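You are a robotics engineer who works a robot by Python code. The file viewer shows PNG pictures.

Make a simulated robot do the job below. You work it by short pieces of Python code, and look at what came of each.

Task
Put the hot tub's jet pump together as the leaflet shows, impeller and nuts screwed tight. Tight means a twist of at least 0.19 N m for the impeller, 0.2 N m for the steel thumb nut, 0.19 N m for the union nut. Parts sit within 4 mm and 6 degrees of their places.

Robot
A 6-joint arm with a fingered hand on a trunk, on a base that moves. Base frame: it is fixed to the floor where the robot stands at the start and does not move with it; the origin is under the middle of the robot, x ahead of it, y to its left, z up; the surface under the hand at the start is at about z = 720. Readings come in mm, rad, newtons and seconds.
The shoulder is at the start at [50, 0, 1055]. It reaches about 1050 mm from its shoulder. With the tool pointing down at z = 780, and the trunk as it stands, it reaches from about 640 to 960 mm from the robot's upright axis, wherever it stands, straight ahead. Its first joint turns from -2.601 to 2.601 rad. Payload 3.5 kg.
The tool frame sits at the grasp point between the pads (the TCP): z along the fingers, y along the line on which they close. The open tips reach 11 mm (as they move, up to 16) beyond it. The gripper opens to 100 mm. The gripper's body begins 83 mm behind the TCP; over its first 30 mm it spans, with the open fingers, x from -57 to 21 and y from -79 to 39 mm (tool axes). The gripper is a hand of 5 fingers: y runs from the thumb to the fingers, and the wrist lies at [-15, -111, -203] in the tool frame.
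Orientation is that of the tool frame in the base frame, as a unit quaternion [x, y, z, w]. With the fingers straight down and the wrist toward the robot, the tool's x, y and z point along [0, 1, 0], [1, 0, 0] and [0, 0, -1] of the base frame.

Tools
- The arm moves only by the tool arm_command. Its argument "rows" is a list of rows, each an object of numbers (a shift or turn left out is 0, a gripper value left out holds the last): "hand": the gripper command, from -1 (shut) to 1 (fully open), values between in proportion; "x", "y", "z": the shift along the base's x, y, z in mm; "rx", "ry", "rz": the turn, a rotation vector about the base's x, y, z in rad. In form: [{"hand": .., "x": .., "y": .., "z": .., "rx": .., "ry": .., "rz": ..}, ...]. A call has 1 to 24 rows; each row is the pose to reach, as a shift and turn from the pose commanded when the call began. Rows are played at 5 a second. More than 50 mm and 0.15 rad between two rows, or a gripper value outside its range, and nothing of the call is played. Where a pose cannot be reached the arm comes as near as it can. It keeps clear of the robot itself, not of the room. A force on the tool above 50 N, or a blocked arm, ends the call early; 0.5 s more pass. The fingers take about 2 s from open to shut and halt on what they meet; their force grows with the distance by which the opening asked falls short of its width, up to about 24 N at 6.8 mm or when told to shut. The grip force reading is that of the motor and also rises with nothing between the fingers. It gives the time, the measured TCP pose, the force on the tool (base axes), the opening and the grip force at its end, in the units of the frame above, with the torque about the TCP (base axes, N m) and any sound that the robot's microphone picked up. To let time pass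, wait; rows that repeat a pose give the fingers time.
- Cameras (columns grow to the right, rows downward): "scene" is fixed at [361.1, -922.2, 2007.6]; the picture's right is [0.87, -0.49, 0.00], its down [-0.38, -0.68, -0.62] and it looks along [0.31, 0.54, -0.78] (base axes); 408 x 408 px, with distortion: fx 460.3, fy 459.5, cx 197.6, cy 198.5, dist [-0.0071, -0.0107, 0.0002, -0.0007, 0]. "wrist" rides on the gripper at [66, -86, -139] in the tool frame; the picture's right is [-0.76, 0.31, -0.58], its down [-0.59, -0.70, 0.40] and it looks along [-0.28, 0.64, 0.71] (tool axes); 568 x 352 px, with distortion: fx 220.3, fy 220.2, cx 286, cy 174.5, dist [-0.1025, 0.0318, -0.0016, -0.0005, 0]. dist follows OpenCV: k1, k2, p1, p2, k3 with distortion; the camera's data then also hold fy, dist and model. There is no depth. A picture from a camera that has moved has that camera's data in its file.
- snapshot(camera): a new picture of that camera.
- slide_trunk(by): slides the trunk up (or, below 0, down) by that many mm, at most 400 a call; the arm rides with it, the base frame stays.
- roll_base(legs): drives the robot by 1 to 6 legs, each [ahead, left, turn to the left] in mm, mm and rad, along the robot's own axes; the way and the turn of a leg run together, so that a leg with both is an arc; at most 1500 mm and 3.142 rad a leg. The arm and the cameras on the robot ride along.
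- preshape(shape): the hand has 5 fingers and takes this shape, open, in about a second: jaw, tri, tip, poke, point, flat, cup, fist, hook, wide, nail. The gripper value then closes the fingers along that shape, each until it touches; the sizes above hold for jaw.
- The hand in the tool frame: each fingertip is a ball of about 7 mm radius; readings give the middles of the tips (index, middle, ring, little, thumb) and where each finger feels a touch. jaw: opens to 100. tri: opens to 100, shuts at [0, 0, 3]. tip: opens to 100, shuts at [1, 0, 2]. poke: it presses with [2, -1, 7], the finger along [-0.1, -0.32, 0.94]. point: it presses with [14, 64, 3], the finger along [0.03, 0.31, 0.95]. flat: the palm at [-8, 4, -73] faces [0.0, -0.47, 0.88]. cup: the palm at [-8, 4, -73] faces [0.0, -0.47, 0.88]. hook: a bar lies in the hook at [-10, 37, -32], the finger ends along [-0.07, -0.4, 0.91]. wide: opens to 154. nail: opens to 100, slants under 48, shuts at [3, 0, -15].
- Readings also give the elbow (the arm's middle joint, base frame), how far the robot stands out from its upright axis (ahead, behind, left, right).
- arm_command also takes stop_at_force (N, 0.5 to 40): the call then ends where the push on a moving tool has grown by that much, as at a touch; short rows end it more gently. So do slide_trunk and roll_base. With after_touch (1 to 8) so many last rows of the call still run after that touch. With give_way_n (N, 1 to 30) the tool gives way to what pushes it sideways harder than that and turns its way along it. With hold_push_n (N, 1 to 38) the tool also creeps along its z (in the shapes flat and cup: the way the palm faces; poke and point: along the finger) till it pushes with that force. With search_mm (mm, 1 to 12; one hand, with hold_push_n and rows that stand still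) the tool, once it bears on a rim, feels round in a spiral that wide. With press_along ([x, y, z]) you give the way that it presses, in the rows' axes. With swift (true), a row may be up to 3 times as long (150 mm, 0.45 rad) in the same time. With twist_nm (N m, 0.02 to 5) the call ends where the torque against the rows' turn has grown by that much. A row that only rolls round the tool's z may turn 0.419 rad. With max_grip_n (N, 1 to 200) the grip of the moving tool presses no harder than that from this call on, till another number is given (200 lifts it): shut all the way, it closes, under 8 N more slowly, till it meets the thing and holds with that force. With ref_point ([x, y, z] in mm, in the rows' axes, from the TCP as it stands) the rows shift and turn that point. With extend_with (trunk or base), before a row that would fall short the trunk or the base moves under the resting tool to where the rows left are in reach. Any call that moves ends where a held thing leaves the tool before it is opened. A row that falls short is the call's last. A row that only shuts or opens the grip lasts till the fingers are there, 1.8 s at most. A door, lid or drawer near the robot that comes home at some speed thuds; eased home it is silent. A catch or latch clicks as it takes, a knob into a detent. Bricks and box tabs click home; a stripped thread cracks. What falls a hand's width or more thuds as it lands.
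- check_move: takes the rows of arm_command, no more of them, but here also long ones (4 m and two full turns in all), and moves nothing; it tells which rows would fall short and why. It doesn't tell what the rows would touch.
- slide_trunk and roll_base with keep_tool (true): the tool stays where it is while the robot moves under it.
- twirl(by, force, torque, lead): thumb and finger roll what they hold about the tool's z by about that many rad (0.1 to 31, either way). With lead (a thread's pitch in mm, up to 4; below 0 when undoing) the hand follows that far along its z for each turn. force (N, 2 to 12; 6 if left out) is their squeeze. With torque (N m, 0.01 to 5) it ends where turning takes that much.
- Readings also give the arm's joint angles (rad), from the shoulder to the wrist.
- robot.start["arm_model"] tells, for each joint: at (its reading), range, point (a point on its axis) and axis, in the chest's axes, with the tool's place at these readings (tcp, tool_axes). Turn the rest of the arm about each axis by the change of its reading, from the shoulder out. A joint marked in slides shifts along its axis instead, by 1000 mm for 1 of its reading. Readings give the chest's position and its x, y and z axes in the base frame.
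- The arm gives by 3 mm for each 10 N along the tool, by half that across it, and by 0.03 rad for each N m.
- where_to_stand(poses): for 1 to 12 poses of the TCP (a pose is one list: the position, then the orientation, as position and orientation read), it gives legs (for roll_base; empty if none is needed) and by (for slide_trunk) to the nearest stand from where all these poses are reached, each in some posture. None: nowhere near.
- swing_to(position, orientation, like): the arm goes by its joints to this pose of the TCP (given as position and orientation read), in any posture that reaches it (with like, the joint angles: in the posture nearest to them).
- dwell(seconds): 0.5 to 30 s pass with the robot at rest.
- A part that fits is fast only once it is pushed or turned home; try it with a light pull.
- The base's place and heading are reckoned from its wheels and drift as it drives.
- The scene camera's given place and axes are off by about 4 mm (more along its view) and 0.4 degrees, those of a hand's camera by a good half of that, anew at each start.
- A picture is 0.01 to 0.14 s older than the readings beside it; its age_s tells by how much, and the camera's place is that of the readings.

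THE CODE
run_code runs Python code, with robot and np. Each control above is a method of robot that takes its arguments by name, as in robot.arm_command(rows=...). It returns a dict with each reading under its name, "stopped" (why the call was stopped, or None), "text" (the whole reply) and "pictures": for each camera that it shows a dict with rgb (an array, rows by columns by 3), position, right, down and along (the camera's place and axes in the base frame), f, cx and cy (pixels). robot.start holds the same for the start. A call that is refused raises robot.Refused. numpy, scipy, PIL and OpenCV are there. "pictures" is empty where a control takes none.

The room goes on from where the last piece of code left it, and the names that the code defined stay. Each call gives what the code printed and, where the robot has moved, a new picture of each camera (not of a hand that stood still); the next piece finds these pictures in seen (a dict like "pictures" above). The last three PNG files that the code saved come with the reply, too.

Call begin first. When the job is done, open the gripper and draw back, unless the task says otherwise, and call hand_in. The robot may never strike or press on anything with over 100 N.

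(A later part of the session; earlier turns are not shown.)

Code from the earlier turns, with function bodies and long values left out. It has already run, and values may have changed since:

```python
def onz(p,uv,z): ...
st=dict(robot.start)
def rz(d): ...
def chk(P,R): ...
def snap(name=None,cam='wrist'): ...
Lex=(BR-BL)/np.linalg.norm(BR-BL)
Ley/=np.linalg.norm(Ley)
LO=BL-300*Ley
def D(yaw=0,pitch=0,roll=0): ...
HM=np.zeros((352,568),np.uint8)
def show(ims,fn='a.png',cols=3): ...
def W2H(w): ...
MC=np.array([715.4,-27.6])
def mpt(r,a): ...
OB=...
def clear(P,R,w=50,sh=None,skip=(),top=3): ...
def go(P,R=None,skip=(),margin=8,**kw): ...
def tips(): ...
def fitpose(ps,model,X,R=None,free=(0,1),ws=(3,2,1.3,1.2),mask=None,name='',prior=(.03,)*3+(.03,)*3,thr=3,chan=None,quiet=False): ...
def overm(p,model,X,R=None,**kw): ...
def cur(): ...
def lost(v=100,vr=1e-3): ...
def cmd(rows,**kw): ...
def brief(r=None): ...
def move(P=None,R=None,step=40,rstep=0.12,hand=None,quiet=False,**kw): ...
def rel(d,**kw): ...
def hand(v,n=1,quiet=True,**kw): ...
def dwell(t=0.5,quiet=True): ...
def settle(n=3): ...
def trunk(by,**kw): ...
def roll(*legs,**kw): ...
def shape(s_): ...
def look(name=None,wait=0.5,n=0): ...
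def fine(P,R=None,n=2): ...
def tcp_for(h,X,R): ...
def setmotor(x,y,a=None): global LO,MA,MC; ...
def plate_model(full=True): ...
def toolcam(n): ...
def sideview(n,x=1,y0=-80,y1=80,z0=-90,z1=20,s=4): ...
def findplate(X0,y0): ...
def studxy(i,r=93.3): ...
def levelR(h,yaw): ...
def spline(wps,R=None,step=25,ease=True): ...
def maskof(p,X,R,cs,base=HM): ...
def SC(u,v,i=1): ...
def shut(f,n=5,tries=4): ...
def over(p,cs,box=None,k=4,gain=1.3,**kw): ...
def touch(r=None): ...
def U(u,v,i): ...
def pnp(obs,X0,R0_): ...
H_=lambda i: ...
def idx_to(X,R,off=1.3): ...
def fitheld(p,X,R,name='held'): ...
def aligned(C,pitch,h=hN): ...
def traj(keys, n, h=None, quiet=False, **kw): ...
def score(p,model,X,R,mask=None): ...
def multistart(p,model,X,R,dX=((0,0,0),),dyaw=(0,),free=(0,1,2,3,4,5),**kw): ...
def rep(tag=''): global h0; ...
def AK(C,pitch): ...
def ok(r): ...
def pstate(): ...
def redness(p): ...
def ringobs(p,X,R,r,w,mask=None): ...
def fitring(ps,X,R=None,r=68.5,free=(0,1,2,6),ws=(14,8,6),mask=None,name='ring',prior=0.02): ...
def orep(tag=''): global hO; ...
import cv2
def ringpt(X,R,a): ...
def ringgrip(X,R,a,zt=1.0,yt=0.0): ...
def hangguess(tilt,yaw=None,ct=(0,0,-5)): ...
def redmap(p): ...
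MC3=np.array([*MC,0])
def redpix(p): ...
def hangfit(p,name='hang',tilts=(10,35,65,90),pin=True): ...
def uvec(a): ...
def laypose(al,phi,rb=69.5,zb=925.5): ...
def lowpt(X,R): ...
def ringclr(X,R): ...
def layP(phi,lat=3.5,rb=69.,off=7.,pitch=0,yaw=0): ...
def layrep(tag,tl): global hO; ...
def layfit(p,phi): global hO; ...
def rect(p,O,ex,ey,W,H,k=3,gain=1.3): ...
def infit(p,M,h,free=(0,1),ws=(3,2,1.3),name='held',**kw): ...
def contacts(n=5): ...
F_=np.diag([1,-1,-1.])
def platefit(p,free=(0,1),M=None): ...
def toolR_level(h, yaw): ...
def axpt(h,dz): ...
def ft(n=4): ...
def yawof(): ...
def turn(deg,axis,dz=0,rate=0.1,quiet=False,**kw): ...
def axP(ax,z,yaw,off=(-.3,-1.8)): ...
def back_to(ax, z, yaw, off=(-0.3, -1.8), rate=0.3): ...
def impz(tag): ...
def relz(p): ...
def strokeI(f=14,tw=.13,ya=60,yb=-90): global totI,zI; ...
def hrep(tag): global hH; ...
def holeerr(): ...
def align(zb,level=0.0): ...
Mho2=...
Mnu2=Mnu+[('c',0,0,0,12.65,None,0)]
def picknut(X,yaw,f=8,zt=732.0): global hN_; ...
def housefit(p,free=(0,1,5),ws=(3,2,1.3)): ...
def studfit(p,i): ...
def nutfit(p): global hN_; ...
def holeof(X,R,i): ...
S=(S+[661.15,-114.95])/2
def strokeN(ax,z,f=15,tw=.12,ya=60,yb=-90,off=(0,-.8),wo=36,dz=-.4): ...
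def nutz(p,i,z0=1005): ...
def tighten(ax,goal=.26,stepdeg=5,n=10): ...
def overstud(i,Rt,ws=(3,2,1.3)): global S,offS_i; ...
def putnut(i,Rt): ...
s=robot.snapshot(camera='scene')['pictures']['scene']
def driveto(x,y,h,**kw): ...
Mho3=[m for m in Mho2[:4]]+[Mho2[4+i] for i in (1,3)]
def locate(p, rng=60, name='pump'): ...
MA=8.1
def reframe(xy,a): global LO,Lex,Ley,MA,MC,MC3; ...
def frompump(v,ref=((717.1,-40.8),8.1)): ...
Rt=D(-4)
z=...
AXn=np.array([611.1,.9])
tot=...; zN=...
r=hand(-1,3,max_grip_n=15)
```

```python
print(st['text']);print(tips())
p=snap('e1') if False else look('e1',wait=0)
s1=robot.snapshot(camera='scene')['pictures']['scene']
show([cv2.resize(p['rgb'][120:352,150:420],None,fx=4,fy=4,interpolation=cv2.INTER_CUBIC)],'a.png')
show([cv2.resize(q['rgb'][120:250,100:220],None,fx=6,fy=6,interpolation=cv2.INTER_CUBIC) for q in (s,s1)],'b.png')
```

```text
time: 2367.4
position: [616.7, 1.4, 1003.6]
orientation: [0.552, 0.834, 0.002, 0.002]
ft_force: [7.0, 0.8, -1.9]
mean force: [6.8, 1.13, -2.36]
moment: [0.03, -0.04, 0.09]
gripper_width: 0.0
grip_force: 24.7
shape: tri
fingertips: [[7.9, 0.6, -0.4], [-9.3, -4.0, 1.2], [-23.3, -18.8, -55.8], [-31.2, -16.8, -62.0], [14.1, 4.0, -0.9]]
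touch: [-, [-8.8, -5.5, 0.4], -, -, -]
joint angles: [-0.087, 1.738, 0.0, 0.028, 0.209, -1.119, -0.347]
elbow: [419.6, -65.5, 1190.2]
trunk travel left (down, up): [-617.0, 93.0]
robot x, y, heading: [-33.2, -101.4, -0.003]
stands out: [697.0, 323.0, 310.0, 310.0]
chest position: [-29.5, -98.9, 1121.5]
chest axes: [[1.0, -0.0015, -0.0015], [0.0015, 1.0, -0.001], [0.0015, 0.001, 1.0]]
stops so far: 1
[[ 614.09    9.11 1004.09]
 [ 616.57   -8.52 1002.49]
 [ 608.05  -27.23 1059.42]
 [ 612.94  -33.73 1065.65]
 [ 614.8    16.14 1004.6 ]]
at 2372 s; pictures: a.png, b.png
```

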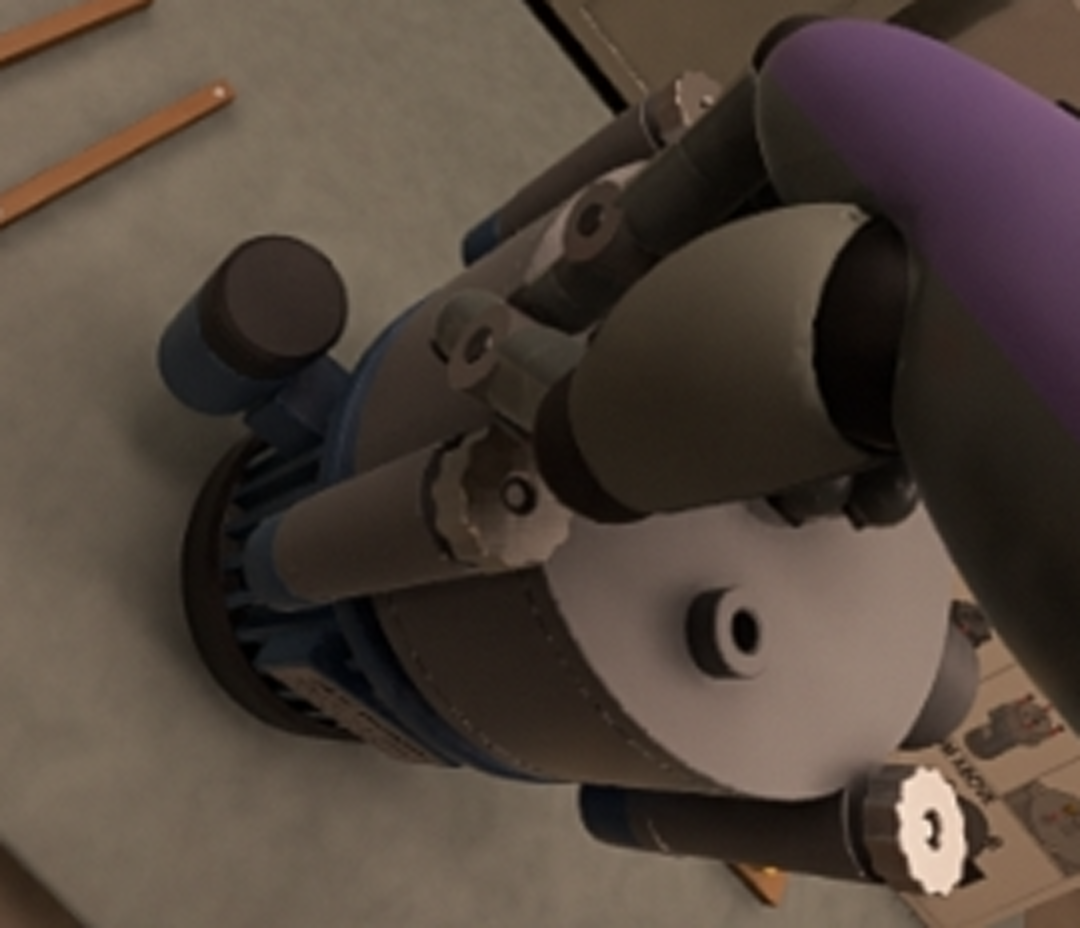

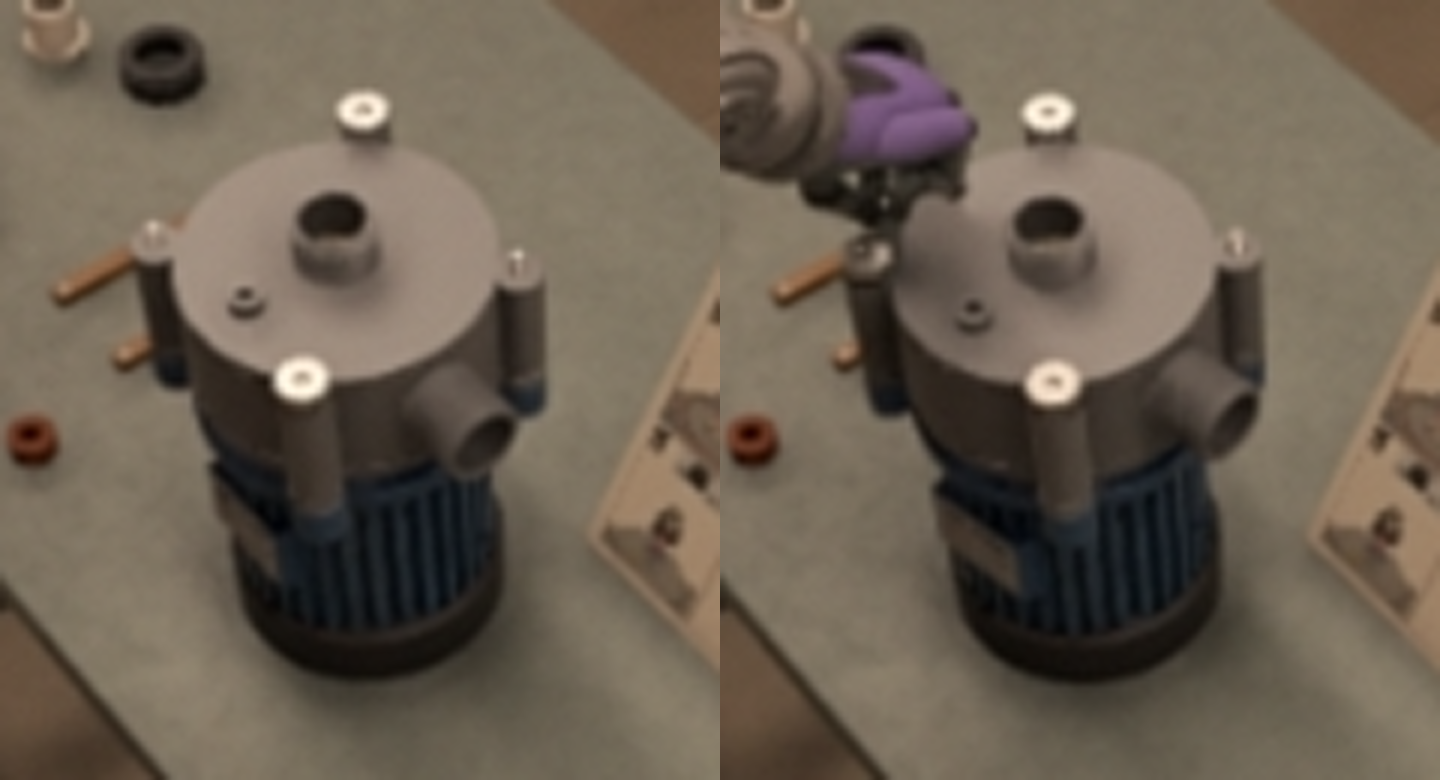

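```python
r=rel([6,0,2],step=2);a=ft(1)
r=rel([3,0,40],step=6,stop_at_force=6)
hand(W2H(60),6,max_grip_n=200,quiet=False);hand(W2H(38),3,quiet=False);print(np.array(st['fingertips']))
go([690,-65,1110],D(-8));settle(1);p=look('e2')
MA0=MA;MA=MA0+9;XH,RHw,yw=locate(p,12);MA=MA0
X,R=fitpose(p,Mho3,XH,RHw,free=(0,1,2,3,4,5),ws=(2,1.3),mask=HM,name='6dof')
show([overm(p,Mho2,XH,RHw,size=800,pad=10)],'a.png')
```

```text
P [ 622.2    1.4 1006. ] ypr [22.9 -0.3 -0.1] F [0.1, 0.9, 1.2] M [0.02, 0.01, 0.0] w 0.0 g 22.2 touch: [-, [-9.7, -14.7, 1.4], -, -, -] | stops so far: 1
F [ 0.05  0.26 -0.6 ] M [0.03 0.03 0.04]
P [ 624.5    1.3 1046.2] ypr [22.9 -0.3 -0.2] F [0.3, 0.4, 0.1] M [0.0, 0.02, 0.01] w 0.0 g 20.3 stops so far: 1
P [ 624.2    1.4 1046.2] ypr [22.9 -0.3 -0.2] F [-0.5, -0.4, -0.1] M [0.01, 0.0, -0.01] w 59.1 g 0.1 mean force: [-0.18, -0.04, -0.05] | stops so far: 1
P [ 624.     1.4 1046.2] ypr [22.9 -0.3 -0.2] F [0.3, -0.6, 0.2] M [0.01, 0.0, 0.01] w 38.0 g 0.1 mean force: [0.01, -0.09, -0.05] | stops so far: 1
[[  9.2  26.1   3.8]
 [ -8.1  26.2   4.3]
 [-24.2 -16.4 -40.5]
 [-33.3 -15.5 -47.8]
 [ -0.1 -27.1   3.5]]
P [ 689.6  -65.1 1109.9] ypr [-8.   0.   0.1] F [0.5, 0.1, 0.5] M [0.02, -0.04, 0.05] w 38.6 g 0.0 stops so far: 1
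pump 292 [681.6  -56.75 992.3 ] 18.37
6dof X [681.68 -57.02 991.  ] axis [-0.5  0.5] yaw 18.69 n [334] med 0.16
at 2387 s; pictures: scene, wrist, a.png
```

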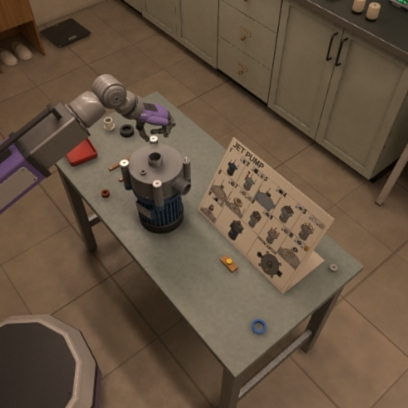

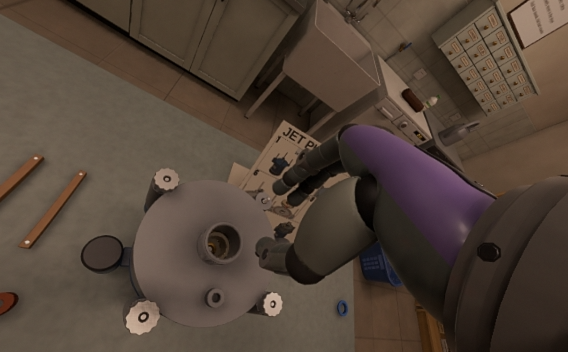

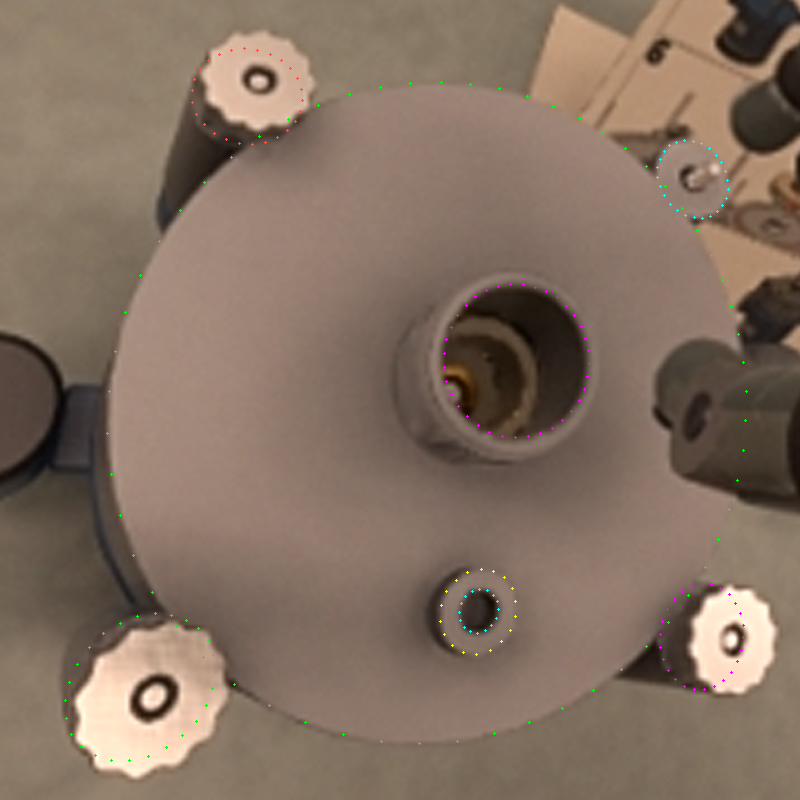

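```python
def setpump(xy,a,done=(0,1,2)):
    global MC,MA,MC3
    MC=np.array(xy[:2],float);MA=a;MC3=np.array([*MC,0])
    OB['motor']=(*MC,720,993,84);OB['shaft']=(*MC,900,1022,22);OB['outlet']=(*mpt(100,-90),935,985,24);OB['cup']=(*mpt(112.5,90),800,884,24)
    for i in range(4): OB[f'lug{i}']=(*mpt(93.3,45+90*i),890,993,13);OB[f'stud{i}']=(*mpt(93.3,45+90*i),890,1007,14 if i in done else 3.5)
setpump(XH[:2]+[-.3,-.6],yw+.1)
def nutaxis(i,yaw):
    # look at a fitted nut from just above it and give its axis
    Rt=D(yaw);S0=mpt(93.3,45+90*i);go(axP(S0,1045,yaw,(0,-.8))[0],Rt,skip=(f'stud{i}',f'lug{i}'));p=look('g1')
    X,_=fitpose(p,Mnu2[1:],[*S0,1006],np.eye(3),free=(0,1),ws=(4,2.5,1.3),mask=HM,name='nut');print('expected',S0)
    r=move(axP(X[:2],1004.7,yaw,(0,-.8))[0],Rt,step=6,stop_at_force=3,quiet=True);p=look('g2')
    X2,_=fitpose(p,Mnu2[1:],X,np.eye(3),free=(0,1),ws=(3,2,1.3),mask=HM,name='nut');show([over(p,[[*X2,12.65]],size=500,pad=14)],'b.png')
    ax=X2[:2] if np.linalg.norm(X2-X)<2.5 else X[:2]
    r=move(axP(ax,1004.7,yaw,(0,-.8))[0],Rt,quiet=True);return ax
def tighten2(ax,goal=.25,stepdeg=5,n=12,wa=9):
    hand(W2H(22),2,max_grip_n=200);hand(W2H(15),2);r=hand(W2H(wa),3);a=ft(1);print('   w',st['gripper_width'],'g',st['grip_force'],touch())
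    for k in range(n):
        if st['gripper_width']<wa+1 or np.linalg.norm(a[:2])>7: print('bad grip');break
        r=turn(-stepdeg,ax,rate=.03,quiet=True);a=ft(1);print('   yaw',round(yawof(),1),'w',st['gripper_width'],'g',st['grip_force'],touch())
        if a[5]>=goal-.02:
            a=ft(4)
            if a[5]>=goal: print('TIGHT');break
        if r['stopped'] or yawof()<-90: break
    hand(W2H(38),3);return a
AXn=nutaxis(1,25);a=tighten2(AXn)
```

```text
P [ 598.5  -15.1 1044.9] ypr [25.  -0.  -0.1] F [-1.2, 1.3, -0.2] M [-0.03, 0.0, 0.01] w 38.6 g 0.1 stops so far: 1
nut X [ 599.1   -16.28 1006.  ] axis [0. 0.] yaw 0.0 n [47] med 0.21
expected [597.83 -15.68]
nut X [ 598.38  -15.78 1006.  ] axis [0. 0.] yaw 0.0 n [40] med 0.38
F [-1.14 -1.57  1.1 ] M [ 0.   -0.01  0.  ]
   w 14.1 g 15.3 [[6.2, 9.5, 4.9], [-6.3, 12.4, 3.7], -, -, [0.0, -13.5, 2.7]]
F [-1.35  0.62  1.3 ] M [ 0.05 -0.01  0.06]
   yaw 20.0 w 13.7 g 17.9 [[5.6, 9.7, 3.2], [-6.1, 11.0, 3.4], -, -, [-0.3, -12.6, 2.6]]
F [-2.71  2.34  0.01] M [-0.01  0.02  0.16]
   yaw 15.1 w 13.7 g 17.7 [[6.0, 10.0, 2.8], [-5.3, 12.1, 3.2], -, -, [-1.0, -13.0, 3.0]]
F [-2.28  0.8  -0.25] M [-0.02  0.04  0.15]
   yaw 10.1 w 13.9 g 16.5 [[5.0, 10.9, 2.6], [-5.8, 12.3, 4.1], -, -, [-0.9, -13.3, 3.1]]
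F [-3.01  1.82 -0.52] M [-0.03 -0.01  0.18]
   yaw 5.1 w 13.9 g 16.2 [[5.9, 9.8, 3.4], [-6.0, 10.9, 3.8], -, -, [-0.3, -14.4, 2.9]]
F [-2.95  1.71  0.85] M [ 0.04 -0.03  0.25]
   yaw 0.2 w 13.9 g 16.5 [[4.9, 10.7, 3.3], [-7.1, 10.6, 4.5], -, -, [0.3, -14.1, 2.4]]
F [-3.2   1.42  0.7 ] M [0.01 0.01 0.23]
F [-3.61  1.6  -0.14] M [0.01 0.05 0.25]
   yaw -4.8 w 13.2 g 15.9 [[6.1, 10.3, 2.9], [-6.8, 10.7, 3.4], -, -, [0.1, -14.0, 3.0]]
F [-3.11  0.73 -0.01] M [0.01 0.03 0.19]
F [-1.88  0.37 -0.16] M [-0.01  0.03  0.26]
   yaw -9.8 w 13.2 g 16.2 [[5.8, 11.5, 3.1], [-7.7, 10.4, 2.6], -, -, [-0.4, -13.2, 2.5]]
F [-1.93  0.12  0.14] M [0.   0.01 0.25]
TIGHT
at 2414 s; pictures: scene, wrist, b.png
```

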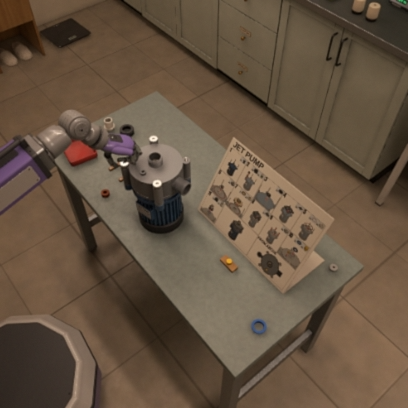

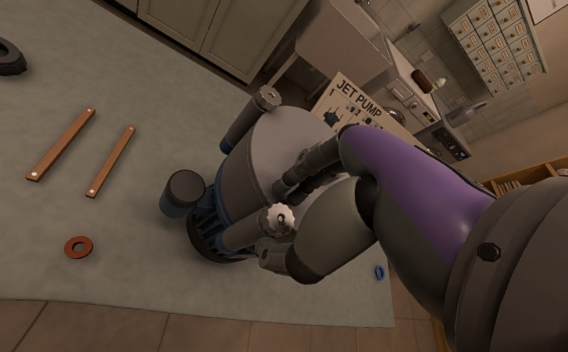

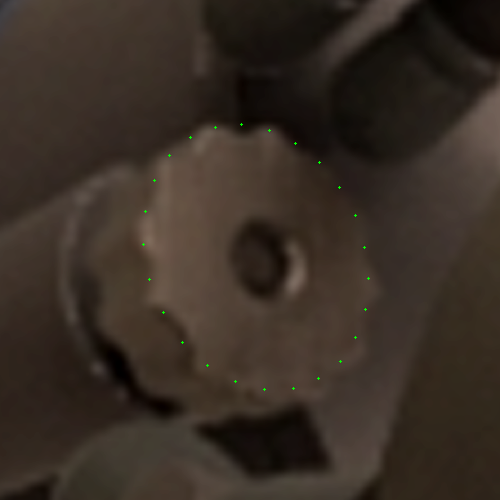

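```python
r=rel([0,0,50],step=12,quiet=True)
def fromold(v): return rz(-2.44)[:2,:2]@(np.array(v[:2],float)-[717.1,-40.8])+[684.0,-57.6]
NB=fromold([1097,-502]);B=fromold([265,-480]);print(NB,B,'leg',fromold([690,-590]))
sh=np.array([B[0]+49,B[1],1121.])
for yw in (40,50,60,70): print(yw,clear([*NB,732],D(yw),38,sh=sh))
go([640,-120,1110],D(0))
driveto(B[0]-30,B[1]+20,-0.04);dwell(1)
p=look('c1')
show([over(p,[[*NB,733,13],[*LO,3],[*(LO+411*Lex),3],[*(LO+411*Lex+300*Ley),3]],box=(0,0,568,352),k=2.2,gain=1.5)],'a.png')
```

```text
[1043.92 -534.56] [ 213.61 -477.15] leg [ 633.54 -605.15]
40 ([(14, 'leaflet', 'hand'), (15, 'table', 'hand'), (294, 'outlet', 'arm')], 'L', 743, 'wr', 56)
50 ([(15, 'table', 'hand'), (33, 'leaflet', 'hand'), (299, 'outlet', 'arm')], 'L', 760, 'wr', 62)
60 ([(15, 'table', 'hand'), (51, 'leaflet', 'hand'), (302, 'outlet', 'arm')], 'L', 779, 'wr', 68)
70 ([(15, 'table', 'hand'), (68, 'leaflet', 'arm'), (303, 'outlet', 'arm')], 'L', 798, 'wr', 75)
P [ 640.3 -120.1 1110.1] ypr [-0.1  0.   0. ] F [-1.5, -0.8, 0.2] M [-0.01, 0.02, 0.04] w 37.7 g 0.0 stops so far: 1
P [ 854.4 -502.  1110.3] ypr [-2.8  0.1  0.2] F [0.7, 0.6, -0.1] M [-0.03, -0.02, -0.01] w 37.7 g 0.1 stops so far: 1
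base [184.5, -454.2, -0.04]
at 2422 s; pictures: scene, wrist, a.png
```

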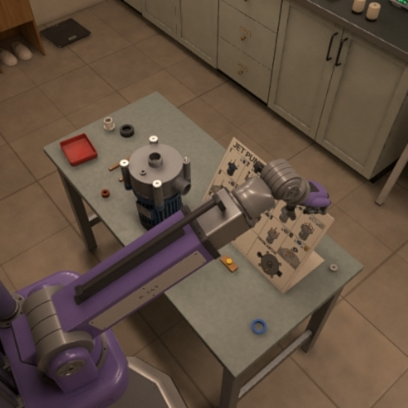

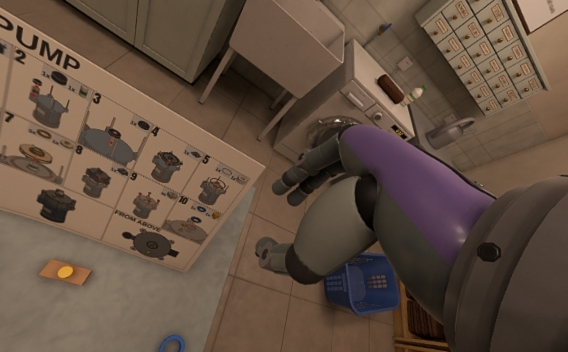

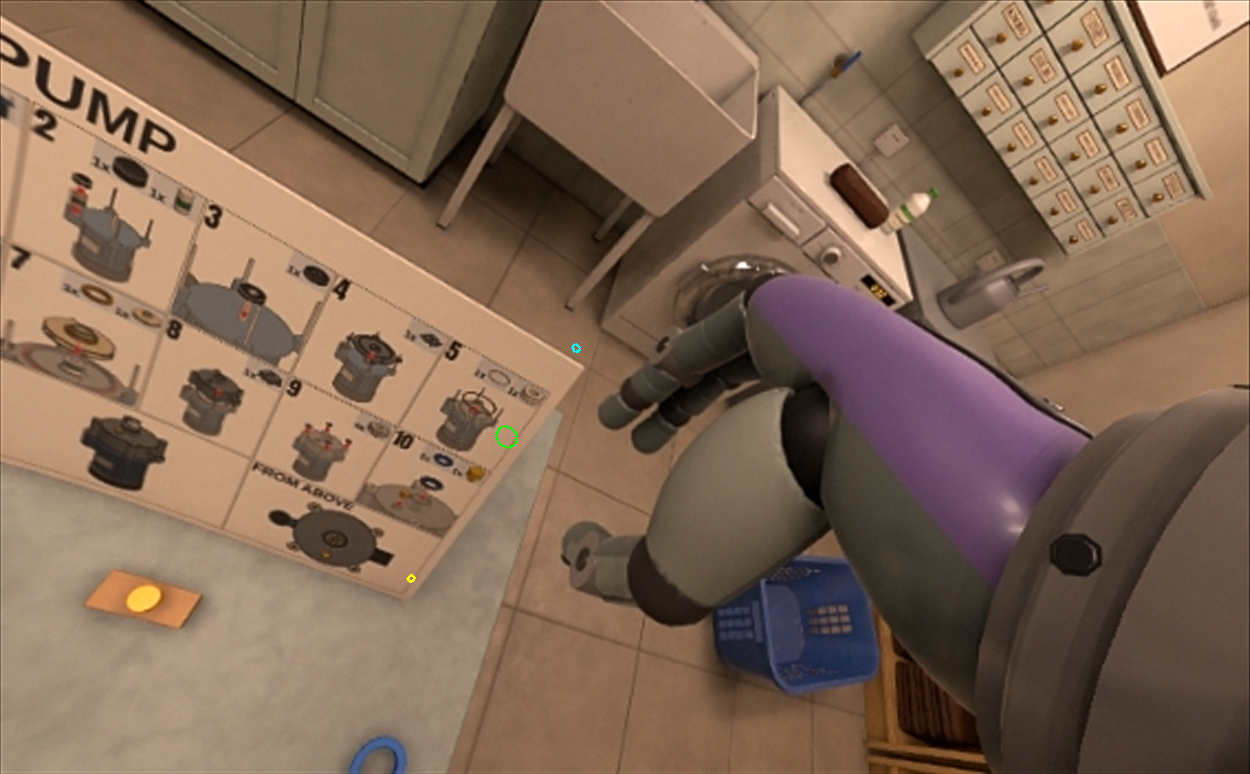

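```python
BR=onz(p,(409/2.2-.3,600/2.2-.3),721);TR=onz(p,(584/2.2-.3,368/2.2-.3),984.6);print(BR,LO+411*Lex+300*Ley,TR,LO+411*Lex)
dL=((BR-(LO+411*Lex+300*Ley))+(TR-(LO+411*Lex)))/2;dL[2]=0;print(dL);LO=LO+dL;NB=NB+dL[:2]
for yw in (50,55,60,65): print(yw,clear([*NB,732],D(yw),38))
go([930,-640,1060],D(45));go([1000,-620,850],D(58));settle(1);qa=look('c2')
show([over(qa,[[*NB,733,13],[*(LO+411*Lex+300*Ley),3],[*(LO+411*Lex+200*Ley),3]],box=(0,0,568,352),k=2.2,gain=1.5)],'a.png')
```

```text
[ 842.14 -526.17  721.  ] [ 860.77 -517.4   721.  ] [ 991.63 -511.51  984.6 ] [1002.92 -499.4   984.57]
[-14.97 -10.44   0.  ]
50 ([(15, 'table', 'hand'), (33, 'leaflet', 'hand'), (299, 'outlet', 'arm')], 'L', 779, 'wr', 63)
55 ([(15, 'table', 'hand'), (42, 'leaflet', 'hand'), (300, 'outlet', 'arm')], 'L', 789, 'wr', 67)
60 ([(15, 'table', 'hand'), (51, 'leaflet', 'hand'), (301, 'outlet', 'arm')], 'L', 798, 'wr', 70)
65 ([(15, 'table', 'hand'), (59, 'leaflet', 'hand'), (302, 'outlet', 'arm')], 'L', 807, 'wr', 73)
P [ 930.6 -640.2 1060.1] ypr [45.1 -0.   0. ] F [0.6, 0.1, 0.0] M [0.01, 0.0, 0.0] w 37.7 g 0.0 stops so far: 1
P [1000.  -619.8  849.8] ypr [57.9 -0.   0. ] F [0.5, -0.5, 0.1] M [0.01, 0.01, -0.02] w 37.7 g 0.3 stops so far: 1
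at 2427 s; pictures: scene, wrist, a.png
```

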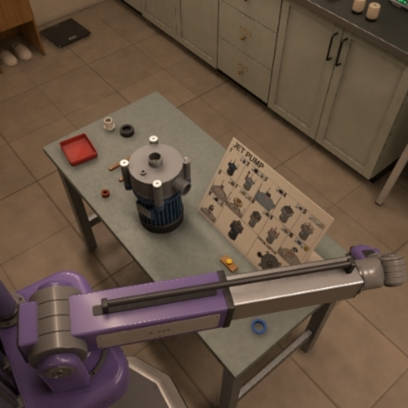

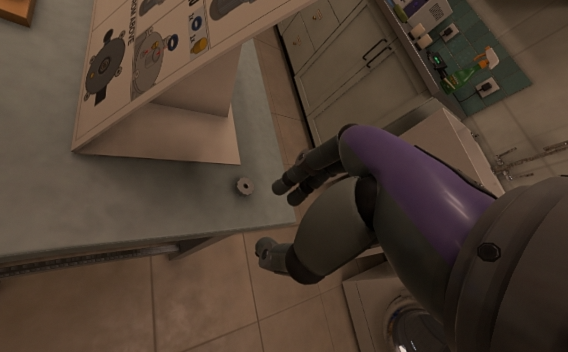

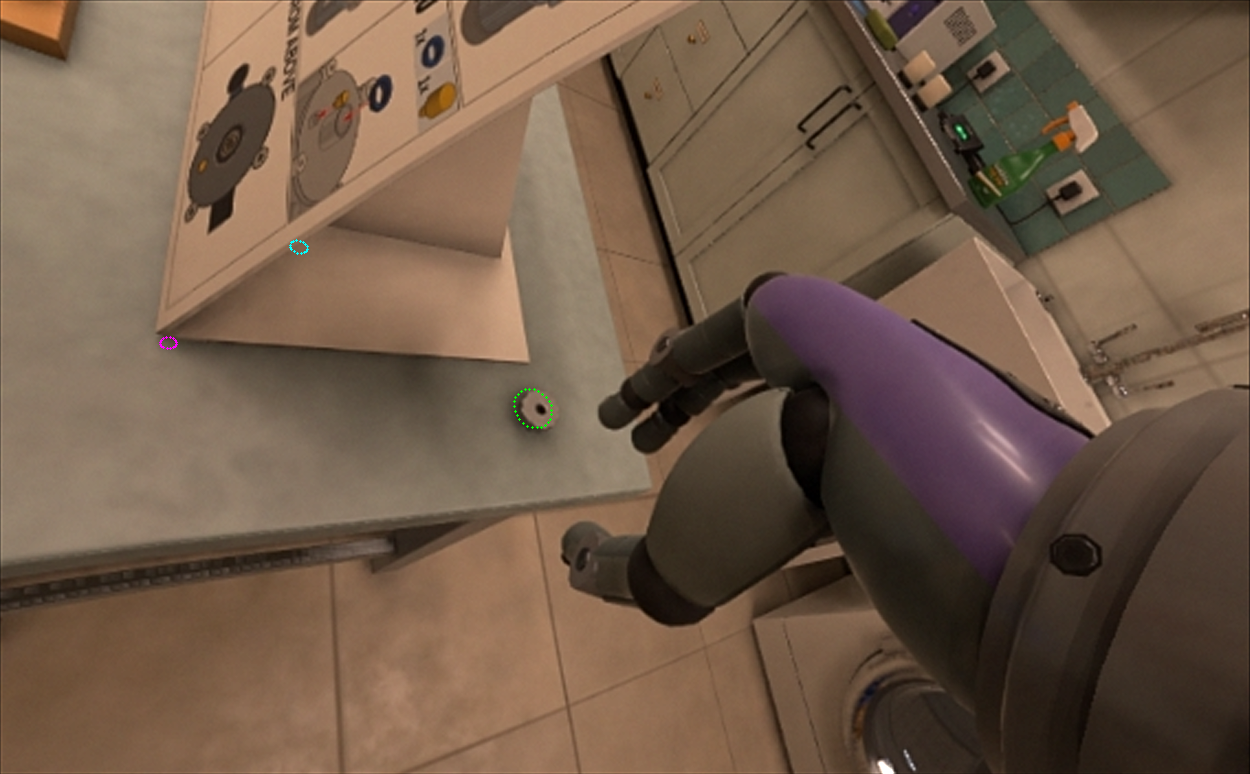

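```python
X0=onz(qa,(540/2.2-.3,409/2.2-.3),733);print(X0,onz(qa,(528/2.2-.3,362/2.2-.3),722))
go([X0[0],X0[1],778],D(55));qb=look('c3')
X,_=fitpose([qa,qb],Mnu2,X0,np.eye(3),free=(0,1),ws=(5,3,2,1.3),name='nut')
print(clear([*X[:2],732],D(55),38),chk(np.array([*X[:2],732]),D(55))['text'][:30])
p=picknut(X,55)
```

```text
[1033.77 -545.17  733.  ] [1033.1  -506.55  722.  ]
P [1033.7 -545.2  777.7] ypr [55.1 -0.  -0. ] F [0.3, -0.2, 0.1] M [0.01, 0.01, 0.03] w 37.7 g 0.1 stops so far: 1
nut X [1035.03 -546.02  733.  ] axis [0. 0.] yaw 0.0 n [52, 72] med 0.45
([(15, 'table', 'hand'), (43, 'leaflet', 'hand'), (300, 'outlet', 'arm')], 'L', 794, 'wr', 67) every row is in reach
fingerti
nut X [1034.82 -545.1   733.  ] axis [0. 0.] yaw 0.0 n [79] med 0.33
P [1035.  -544.6  732.2] ypr [55. -0. -0.] F [-0.6, 0.3, 0.7] M [-0.04, -0.02, 0.01] w 37.7 g 0.1 touch: [-, [-12.7, 27.3, 11.5], -, -, -] | stops so far: 1
P [1034.9 -544.8  732.5] ypr [54.9  0.  -0. ] F [-0.2, -1.3, 0.3] M [0.02, -0.02, 0.02] w 17.7 g 8.2 mean force: [-0.03, -0.3, 0.65] | touch: [[5.9, 8.9, 3.8], [-5.7, 8.5, 4.4], -, -, [1.6, -14.6, 2.7]] | stops so far: 1
P [1034.8 -544.8  742.2] ypr [54.9  0.  -0. ] F [-0.4, 0.1, -0.7] M [0.02, -0.03, 0.01] w 18.7 g 8.3 touch: [[6.0, 10.0, 4.0], [-6.3, 8.7, 2.8], -, -, [-0.5, -15.2, 3.0]] | stops so far: 1
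F [-0.07  0.03 -0.42] M [-0.02  0.   -0.02]
contacts [[6.2, 8.7, 3.7], [-6.5, 9.2, 2.7], [1.2, -15.0, 2.9]] centre [-0.57 -2.24] r 12.85
held [-1.13 -0.62 -0.54] axis [0. 0.]
hole [-1.39 -1.37 -0.54] axis [0. 0.]
at 2438 s; pictures: scene, wrist, b.png
```

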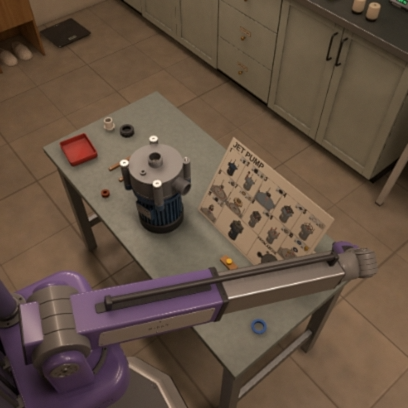

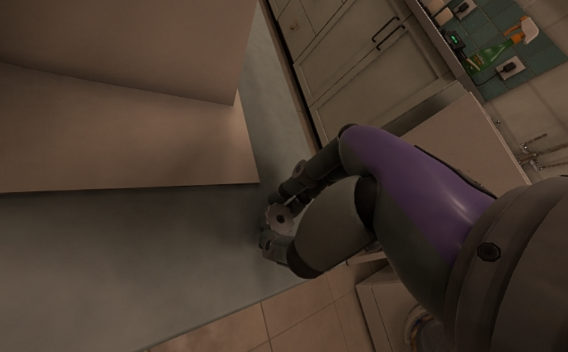

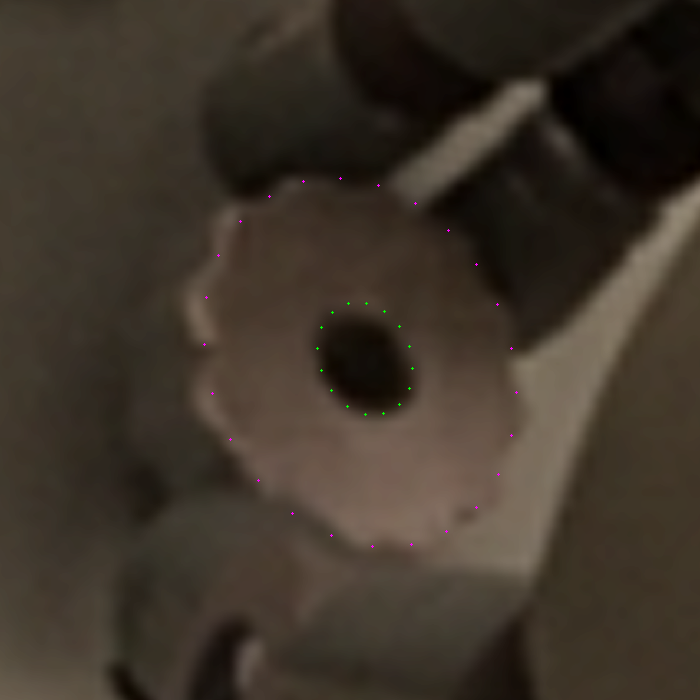

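```python
hN_=(np.array([-.7,-1.9,-1.4]),F_)
go([1015,-575,790],D(55),step=20);go([860,-590,830],D(40),step=25);go([830,-530,1060],D(0),step=25)
print(touch())
driveto(-30,-110,-0.01);dwell(1)
go([690,-70,1110],D(-8),step=25);settle(1);p=look('d1');XH,RHw,yw=locate(p,36);print(touch())
show([overm(p,Mho2,XH,RHw,size=700,pad=10)],'a.png')
```

```text
P [1015.  -575.1  790. ] ypr [55.  0. -0.] F [0.9, 0.3, -0.8] M [-0.01, 0.02, -0.02] w 18.4 g 8.0 touch: [[7.4, 9.2, 4.0], [-5.1, 9.7, 4.2], -, -, [1.1, -14.9, 3.0]] | stops so far: 1
P [ 860.1 -589.7  830.1] ypr [40.  -0.1 -0. ] F [0.3, 1.0, -0.3] M [-0.01, -0.04, 0.0] w 18.4 g 8.3 touch: [[7.2, 9.0, 3.9], [-5.2, 9.8, 4.2], -, -, [1.8, -14.6, 2.2]] | stops so far: 1
P [ 830.5 -529.7 1060.2] ypr [ 0. -0.  0.] F [-0.4, 0.7, -0.4] M [0.01, 0.01, 0.0] w 18.1 g 8.5 touch: [[5.8, 9.8, 4.6], [-6.2, 9.5, 3.4], -, -, [0.9, -16.1, 3.4]] | stops so far: 1
[[5.8, 9.8, 4.6], [-6.2, 9.5, 3.4], -, -, [0.9, -16.1, 3.4]]
P [ 614.6 -170.5 1061.8] ypr [ 1.1  0.  -0.3] F [0.1, 0.6, -0.6] M [-0.04, 0.0, 0.01] w 18.1 g 7.9 touch: [[5.7, 10.6, 4.0], [-5.6, 10.4, 4.4], -, -, [0.3, -15.3, 3.3]] | stops so far: 1
base [-33.5, -108.0, -0.02]
P [ 690.2  -70.2 1109.6] ypr [-7.9 -0.1  0.1] F [0.2, 1.0, -1.3] M [-0.04, 0.0, 0.02] w 18.8 g 8.1 touch: [[6.0, 10.3, 4.3], [-5.8, 10.3, 3.7], -, -, [0.7, -15.7, 3.1]] | stops so far: 1
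pump 309 [681.12 -61.81 992.3 ] 17.96
[[5.2, 10.4, 2.8], [-5.7, 10.6, 4.8], -, -, [1.2, -15.2, 1.6]]
at 2451 s; pictures: scene, wrist, a.png
```

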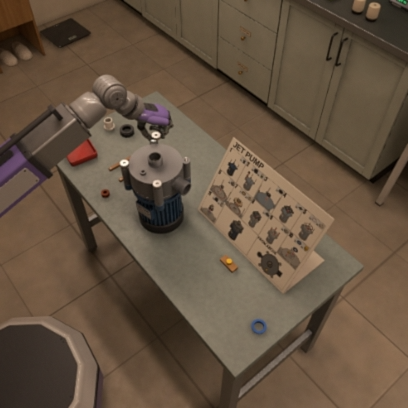

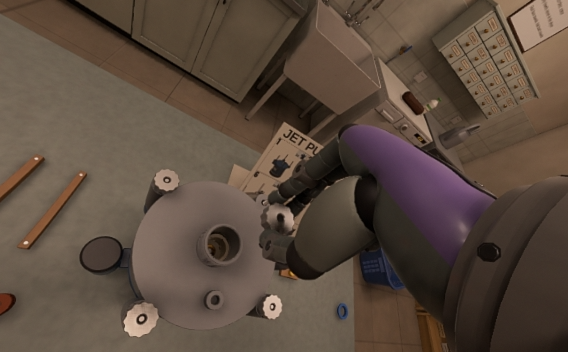

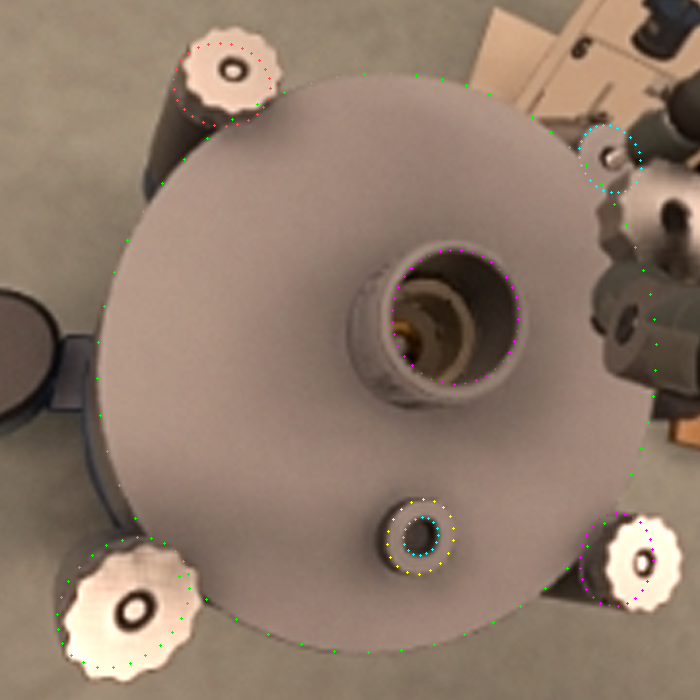

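```python
LO=LO-dL*.5;reframe(XH[:2]+[-.3,-.6],yw+.1);setpump(MC,MA);Rt=D(-6)
cxy=overstud(3,Rt)
```

```text
P [ 766.4 -104.5 1050.9] ypr [-6.   0.1 -0. ] F [-0.6, -0.3, -0.1] M [-0.04, 0.0, 0.01] w 18.7 g 7.6 touch: [[6.0, 10.6, 4.0], [-5.9, 10.6, 3.9], -, -, [-0.7, -15.4, 3.2]] | stops so far: 1
housing X [682.02 -62.05 992.3 ] axis [0. 0.] yaw 17.79 n [243] med 0.37
tip [ 764.48 -105.25 1004.8     1.9 ] n [16] med 0.04
hole [ 765.   -104.71] off [-0.52 -0.54]
held [-0.91 -1.47 -1.4 ] axis [0. 0.]
contacts [[6.2, 9.9, 3.8], [-6.1, 9.7, 4.3], [0.1, -15.1, 2.5]] centre [ 0.22 -1.91] r 13.22
at 2457 s; pictures: scene, wrist, b.png
```

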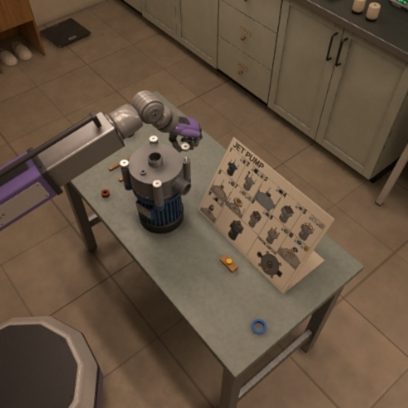

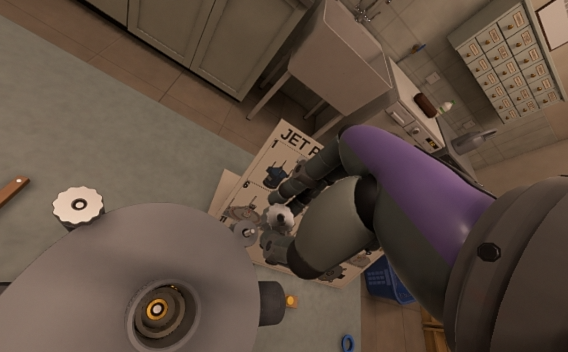

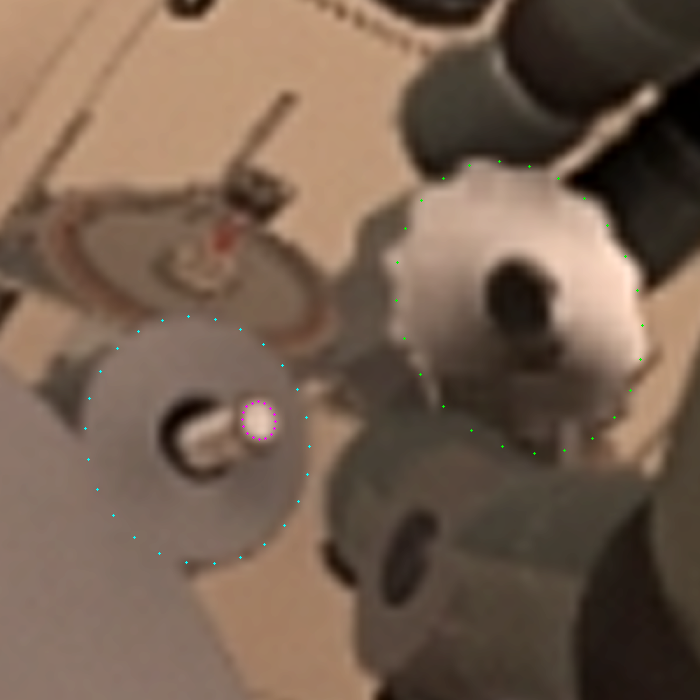

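```python
hN_=(np.array([-.5,-1.6,-1.4]),F_)
z=putnut(3,Rt)
if z>=1008.5:
    r=rel([0,0,-(z-1004)],step=1.0,stop_at_force=3);a=ft(1);z=cur()[0][2]
def strokeN(ax,z,wa=12,tw=.12,ya=60,yb=-90,off=(0,-.8),wo=36,dz=-.4):
    hand(W2H(wo),3,max_grip_n=200)
    r=back_to(ax,z,ya,off,rate=.14)
    hand(W2H(22),1);r=hand(W2H(wa),3)
    y0=yawof();r=turn(yb-y0,ax,dz=dz,rate=.12,twist_nm=tw);return r,y0-yawof()
if z<1008.5:
    AXn=S.copy();r=hand(-1,2,max_grip_n=10);r=turn(-84,AXn,hold_push_n=2,twist_nm=0.12);a=ft(1);tot=84;zN=1006.0
    for k in range(2):
        r,d=strokeN(AXn,zN,dz=-.3);tot+=d;zN=max(1004.7,zN-d/360*.9);print('total',round(tot))
        if r['stopped']: break
```

```text
P [ 766.  -104.9 1021.7] ypr [-6.  0. -0.] F [0.3, 0.7, -1.1] M [-0.02, 0.03, 0.02] w 18.7 g 8.0 touch: [[5.6, 9.9, 4.3], [-5.6, 9.9, 4.6], -, -, [0.2, -15.3, 2.7]] | stops so far: 1
P [ 765.7 -104.8 1007.5] ypr [-6.   0.1 -0. ] F [1.4, -1.7, -1.0] M [-0.05, -0.05, 0.0] w 19.1 g 8.3 touch: [[5.5, 9.0, 3.8], [-5.2, 9.8, 4.6], -, -, [-0.1, -14.6, 1.3]] | stops so far: 1 | stopped in row 14: force
F [ 1.33 -1.94 -1.54] M [ 0.02 -0.08 -0.04]
held [-1.38 -1.25 -1.4 ] axis [0. 0.]
nut [ 764.2  -106.02 1008.91]
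60 ([(30, 'outlet', 'hand'), (59, 'shaft', 'hand'), (76, 'stud2', 'hand')], 'L', 715, 'wr', 83) every row is in reach
-90 ([(32, 'outlet', 'hand'), (38, 'shaft', 'hand'), (72, 'stud0', 'hand')], 'L', 744, 'wr', 101) every row is in reach
P [ 764.4 -105.9 1005.4] ypr [-89.9   0.   -0. ] F [-1.6, -4.7, 1.3] M [-0.03, 0.01, 0.04] w 19.8 g 9.8 touch: [[5.6, 10.9, 4.1], [-6.0, 10.3, 4.0], -, -, [1.1, -13.3, 2.7]] | stops so far: 1
F [-1.44 -4.16  0.85] M [-0.02  0.02  0.03]
P [ 763.3 -105.5 1005. ] ypr [-89.9  -0.    0. ] F [-4.5, 0.4, -0.2] M [0.01, 0.01, -0.01] w 17.9 g 20.4 touch: [[5.8, 12.9, 3.3], [-6.1, 12.0, 3.5], -, -, [-0.2, -12.0, 1.8]] | stops so far: 1
total 234
P [ 762.9 -105.6 1005.4] ypr [-90.   -0.    0.1] F [-4.6, -1.8, -0.1] M [-0.01, 0.01, 0.02] w 17.2 g 17.1 touch: [[7.0, 11.4, 4.1], [-8.1, 10.7, 2.8], -, -, [1.6, -12.3, 2.9]] | stops so far: 1
total 384
at 2496 s; pictures: scene, wrist, b.png
```

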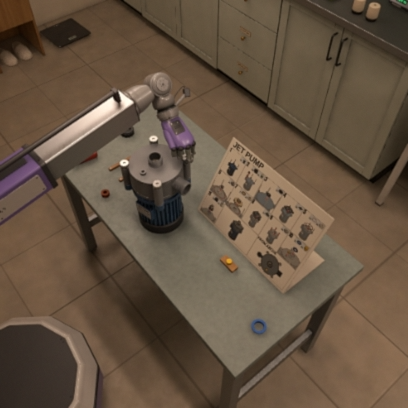

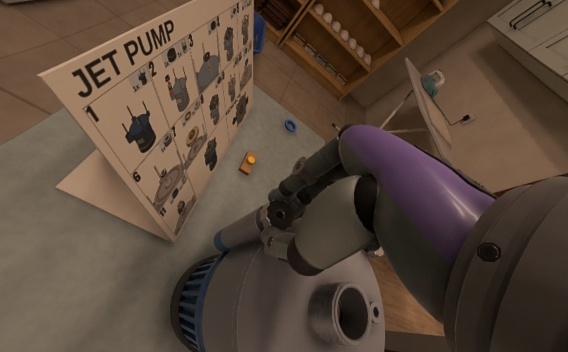

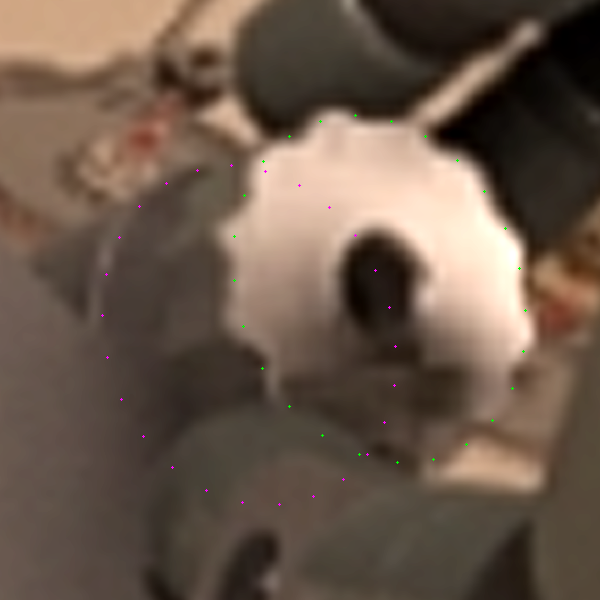

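```python
AXn=AXn+[-.5,-.3]
for k in range(7):
    r,d=strokeN(AXn,zN,wa=13,dz=-.3);tot+=d;zN=max(1004.7,zN-d/360*.9);print('total',round(tot))
    if r['stopped']: break
a=ft(2)
```

```text
P [ 762.9 -106.  1004.3] ypr [-90.1   0.1  -0. ] F [0.5, -0.3, 0.3] M [-0.03, -0.01, 0.02] w 18.9 g 18.8 touch: [[6.0, 13.0, 4.3], [-5.3, 11.3, 2.2], -, -, [0.9, -12.4, 1.4]] | stops so far: 1
total 534
P [ 764.6 -106.3 1005.4] ypr [-90.   -0.1   0.1] F [2.1, -0.1, 0.9] M [-0.05, 0.01, 0.02] w 18.3 g 18.7 touch: [[6.7, 9.9, 5.0], [-7.8, 11.0, 3.1], -, -, [-1.4, -13.3, 1.9]] | stops so far: 1
total 684
P [ 763.7 -105.5 1004.6] ypr [-90.   -0.   -0.2] F [-1.9, 0.6, 0.5] M [-0.06, -0.01, 0.01] w 18.9 g 21.8 touch: [[6.8, 11.7, 3.4], [-6.5, 10.2, 2.1], -, -, [1.6, -12.0, 2.2]] | stops so far: 1
total 834
P [ 764.9 -105.8 1004. ] ypr [-90.1   0.1   0.1] F [-0.8, -0.2, 1.3] M [0.01, -0.02, 0.02] w 11.8 g 0.4 touch: [[7.0, 10.7, 2.9], [-7.0, 11.6, 4.1], -, -, [-1.0, -13.0, 3.0]] | stops so far: 1
total 984
P [ 764.  -105.8 1004.3] ypr [-90.1  -0.2  -0. ] F [1.0, 2.5, 1.4] M [0.02, -0.01, 0.06] w 18.8 g 20.5 touch: [[6.4, 11.5, 3.2], [-8.3, 10.9, 3.5], -, -, [-0.8, -11.9, 1.3]] | stops so far: 1
total 1134
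P [ 763.5 -103.8 1005.2] ypr [-9.8  0.  -0. ] F [-1.1, 0.3, 1.0] M [0.01, -0.05, 0.08] w 16.7 g 15.5 touch: [[5.2, 10.0, 3.6], [-8.1, 12.1, 3.6], -, -, [0.6, -12.7, 3.4]] | stops so far: 1 | stopped in row 11: the torque grew by the amount asked; the commanded pose is now the measured one
total 1204
F [-1.16  1.03  0.04] M [-0.03  0.    0.07]
at 2579 s; pictures: scene, wrist
```

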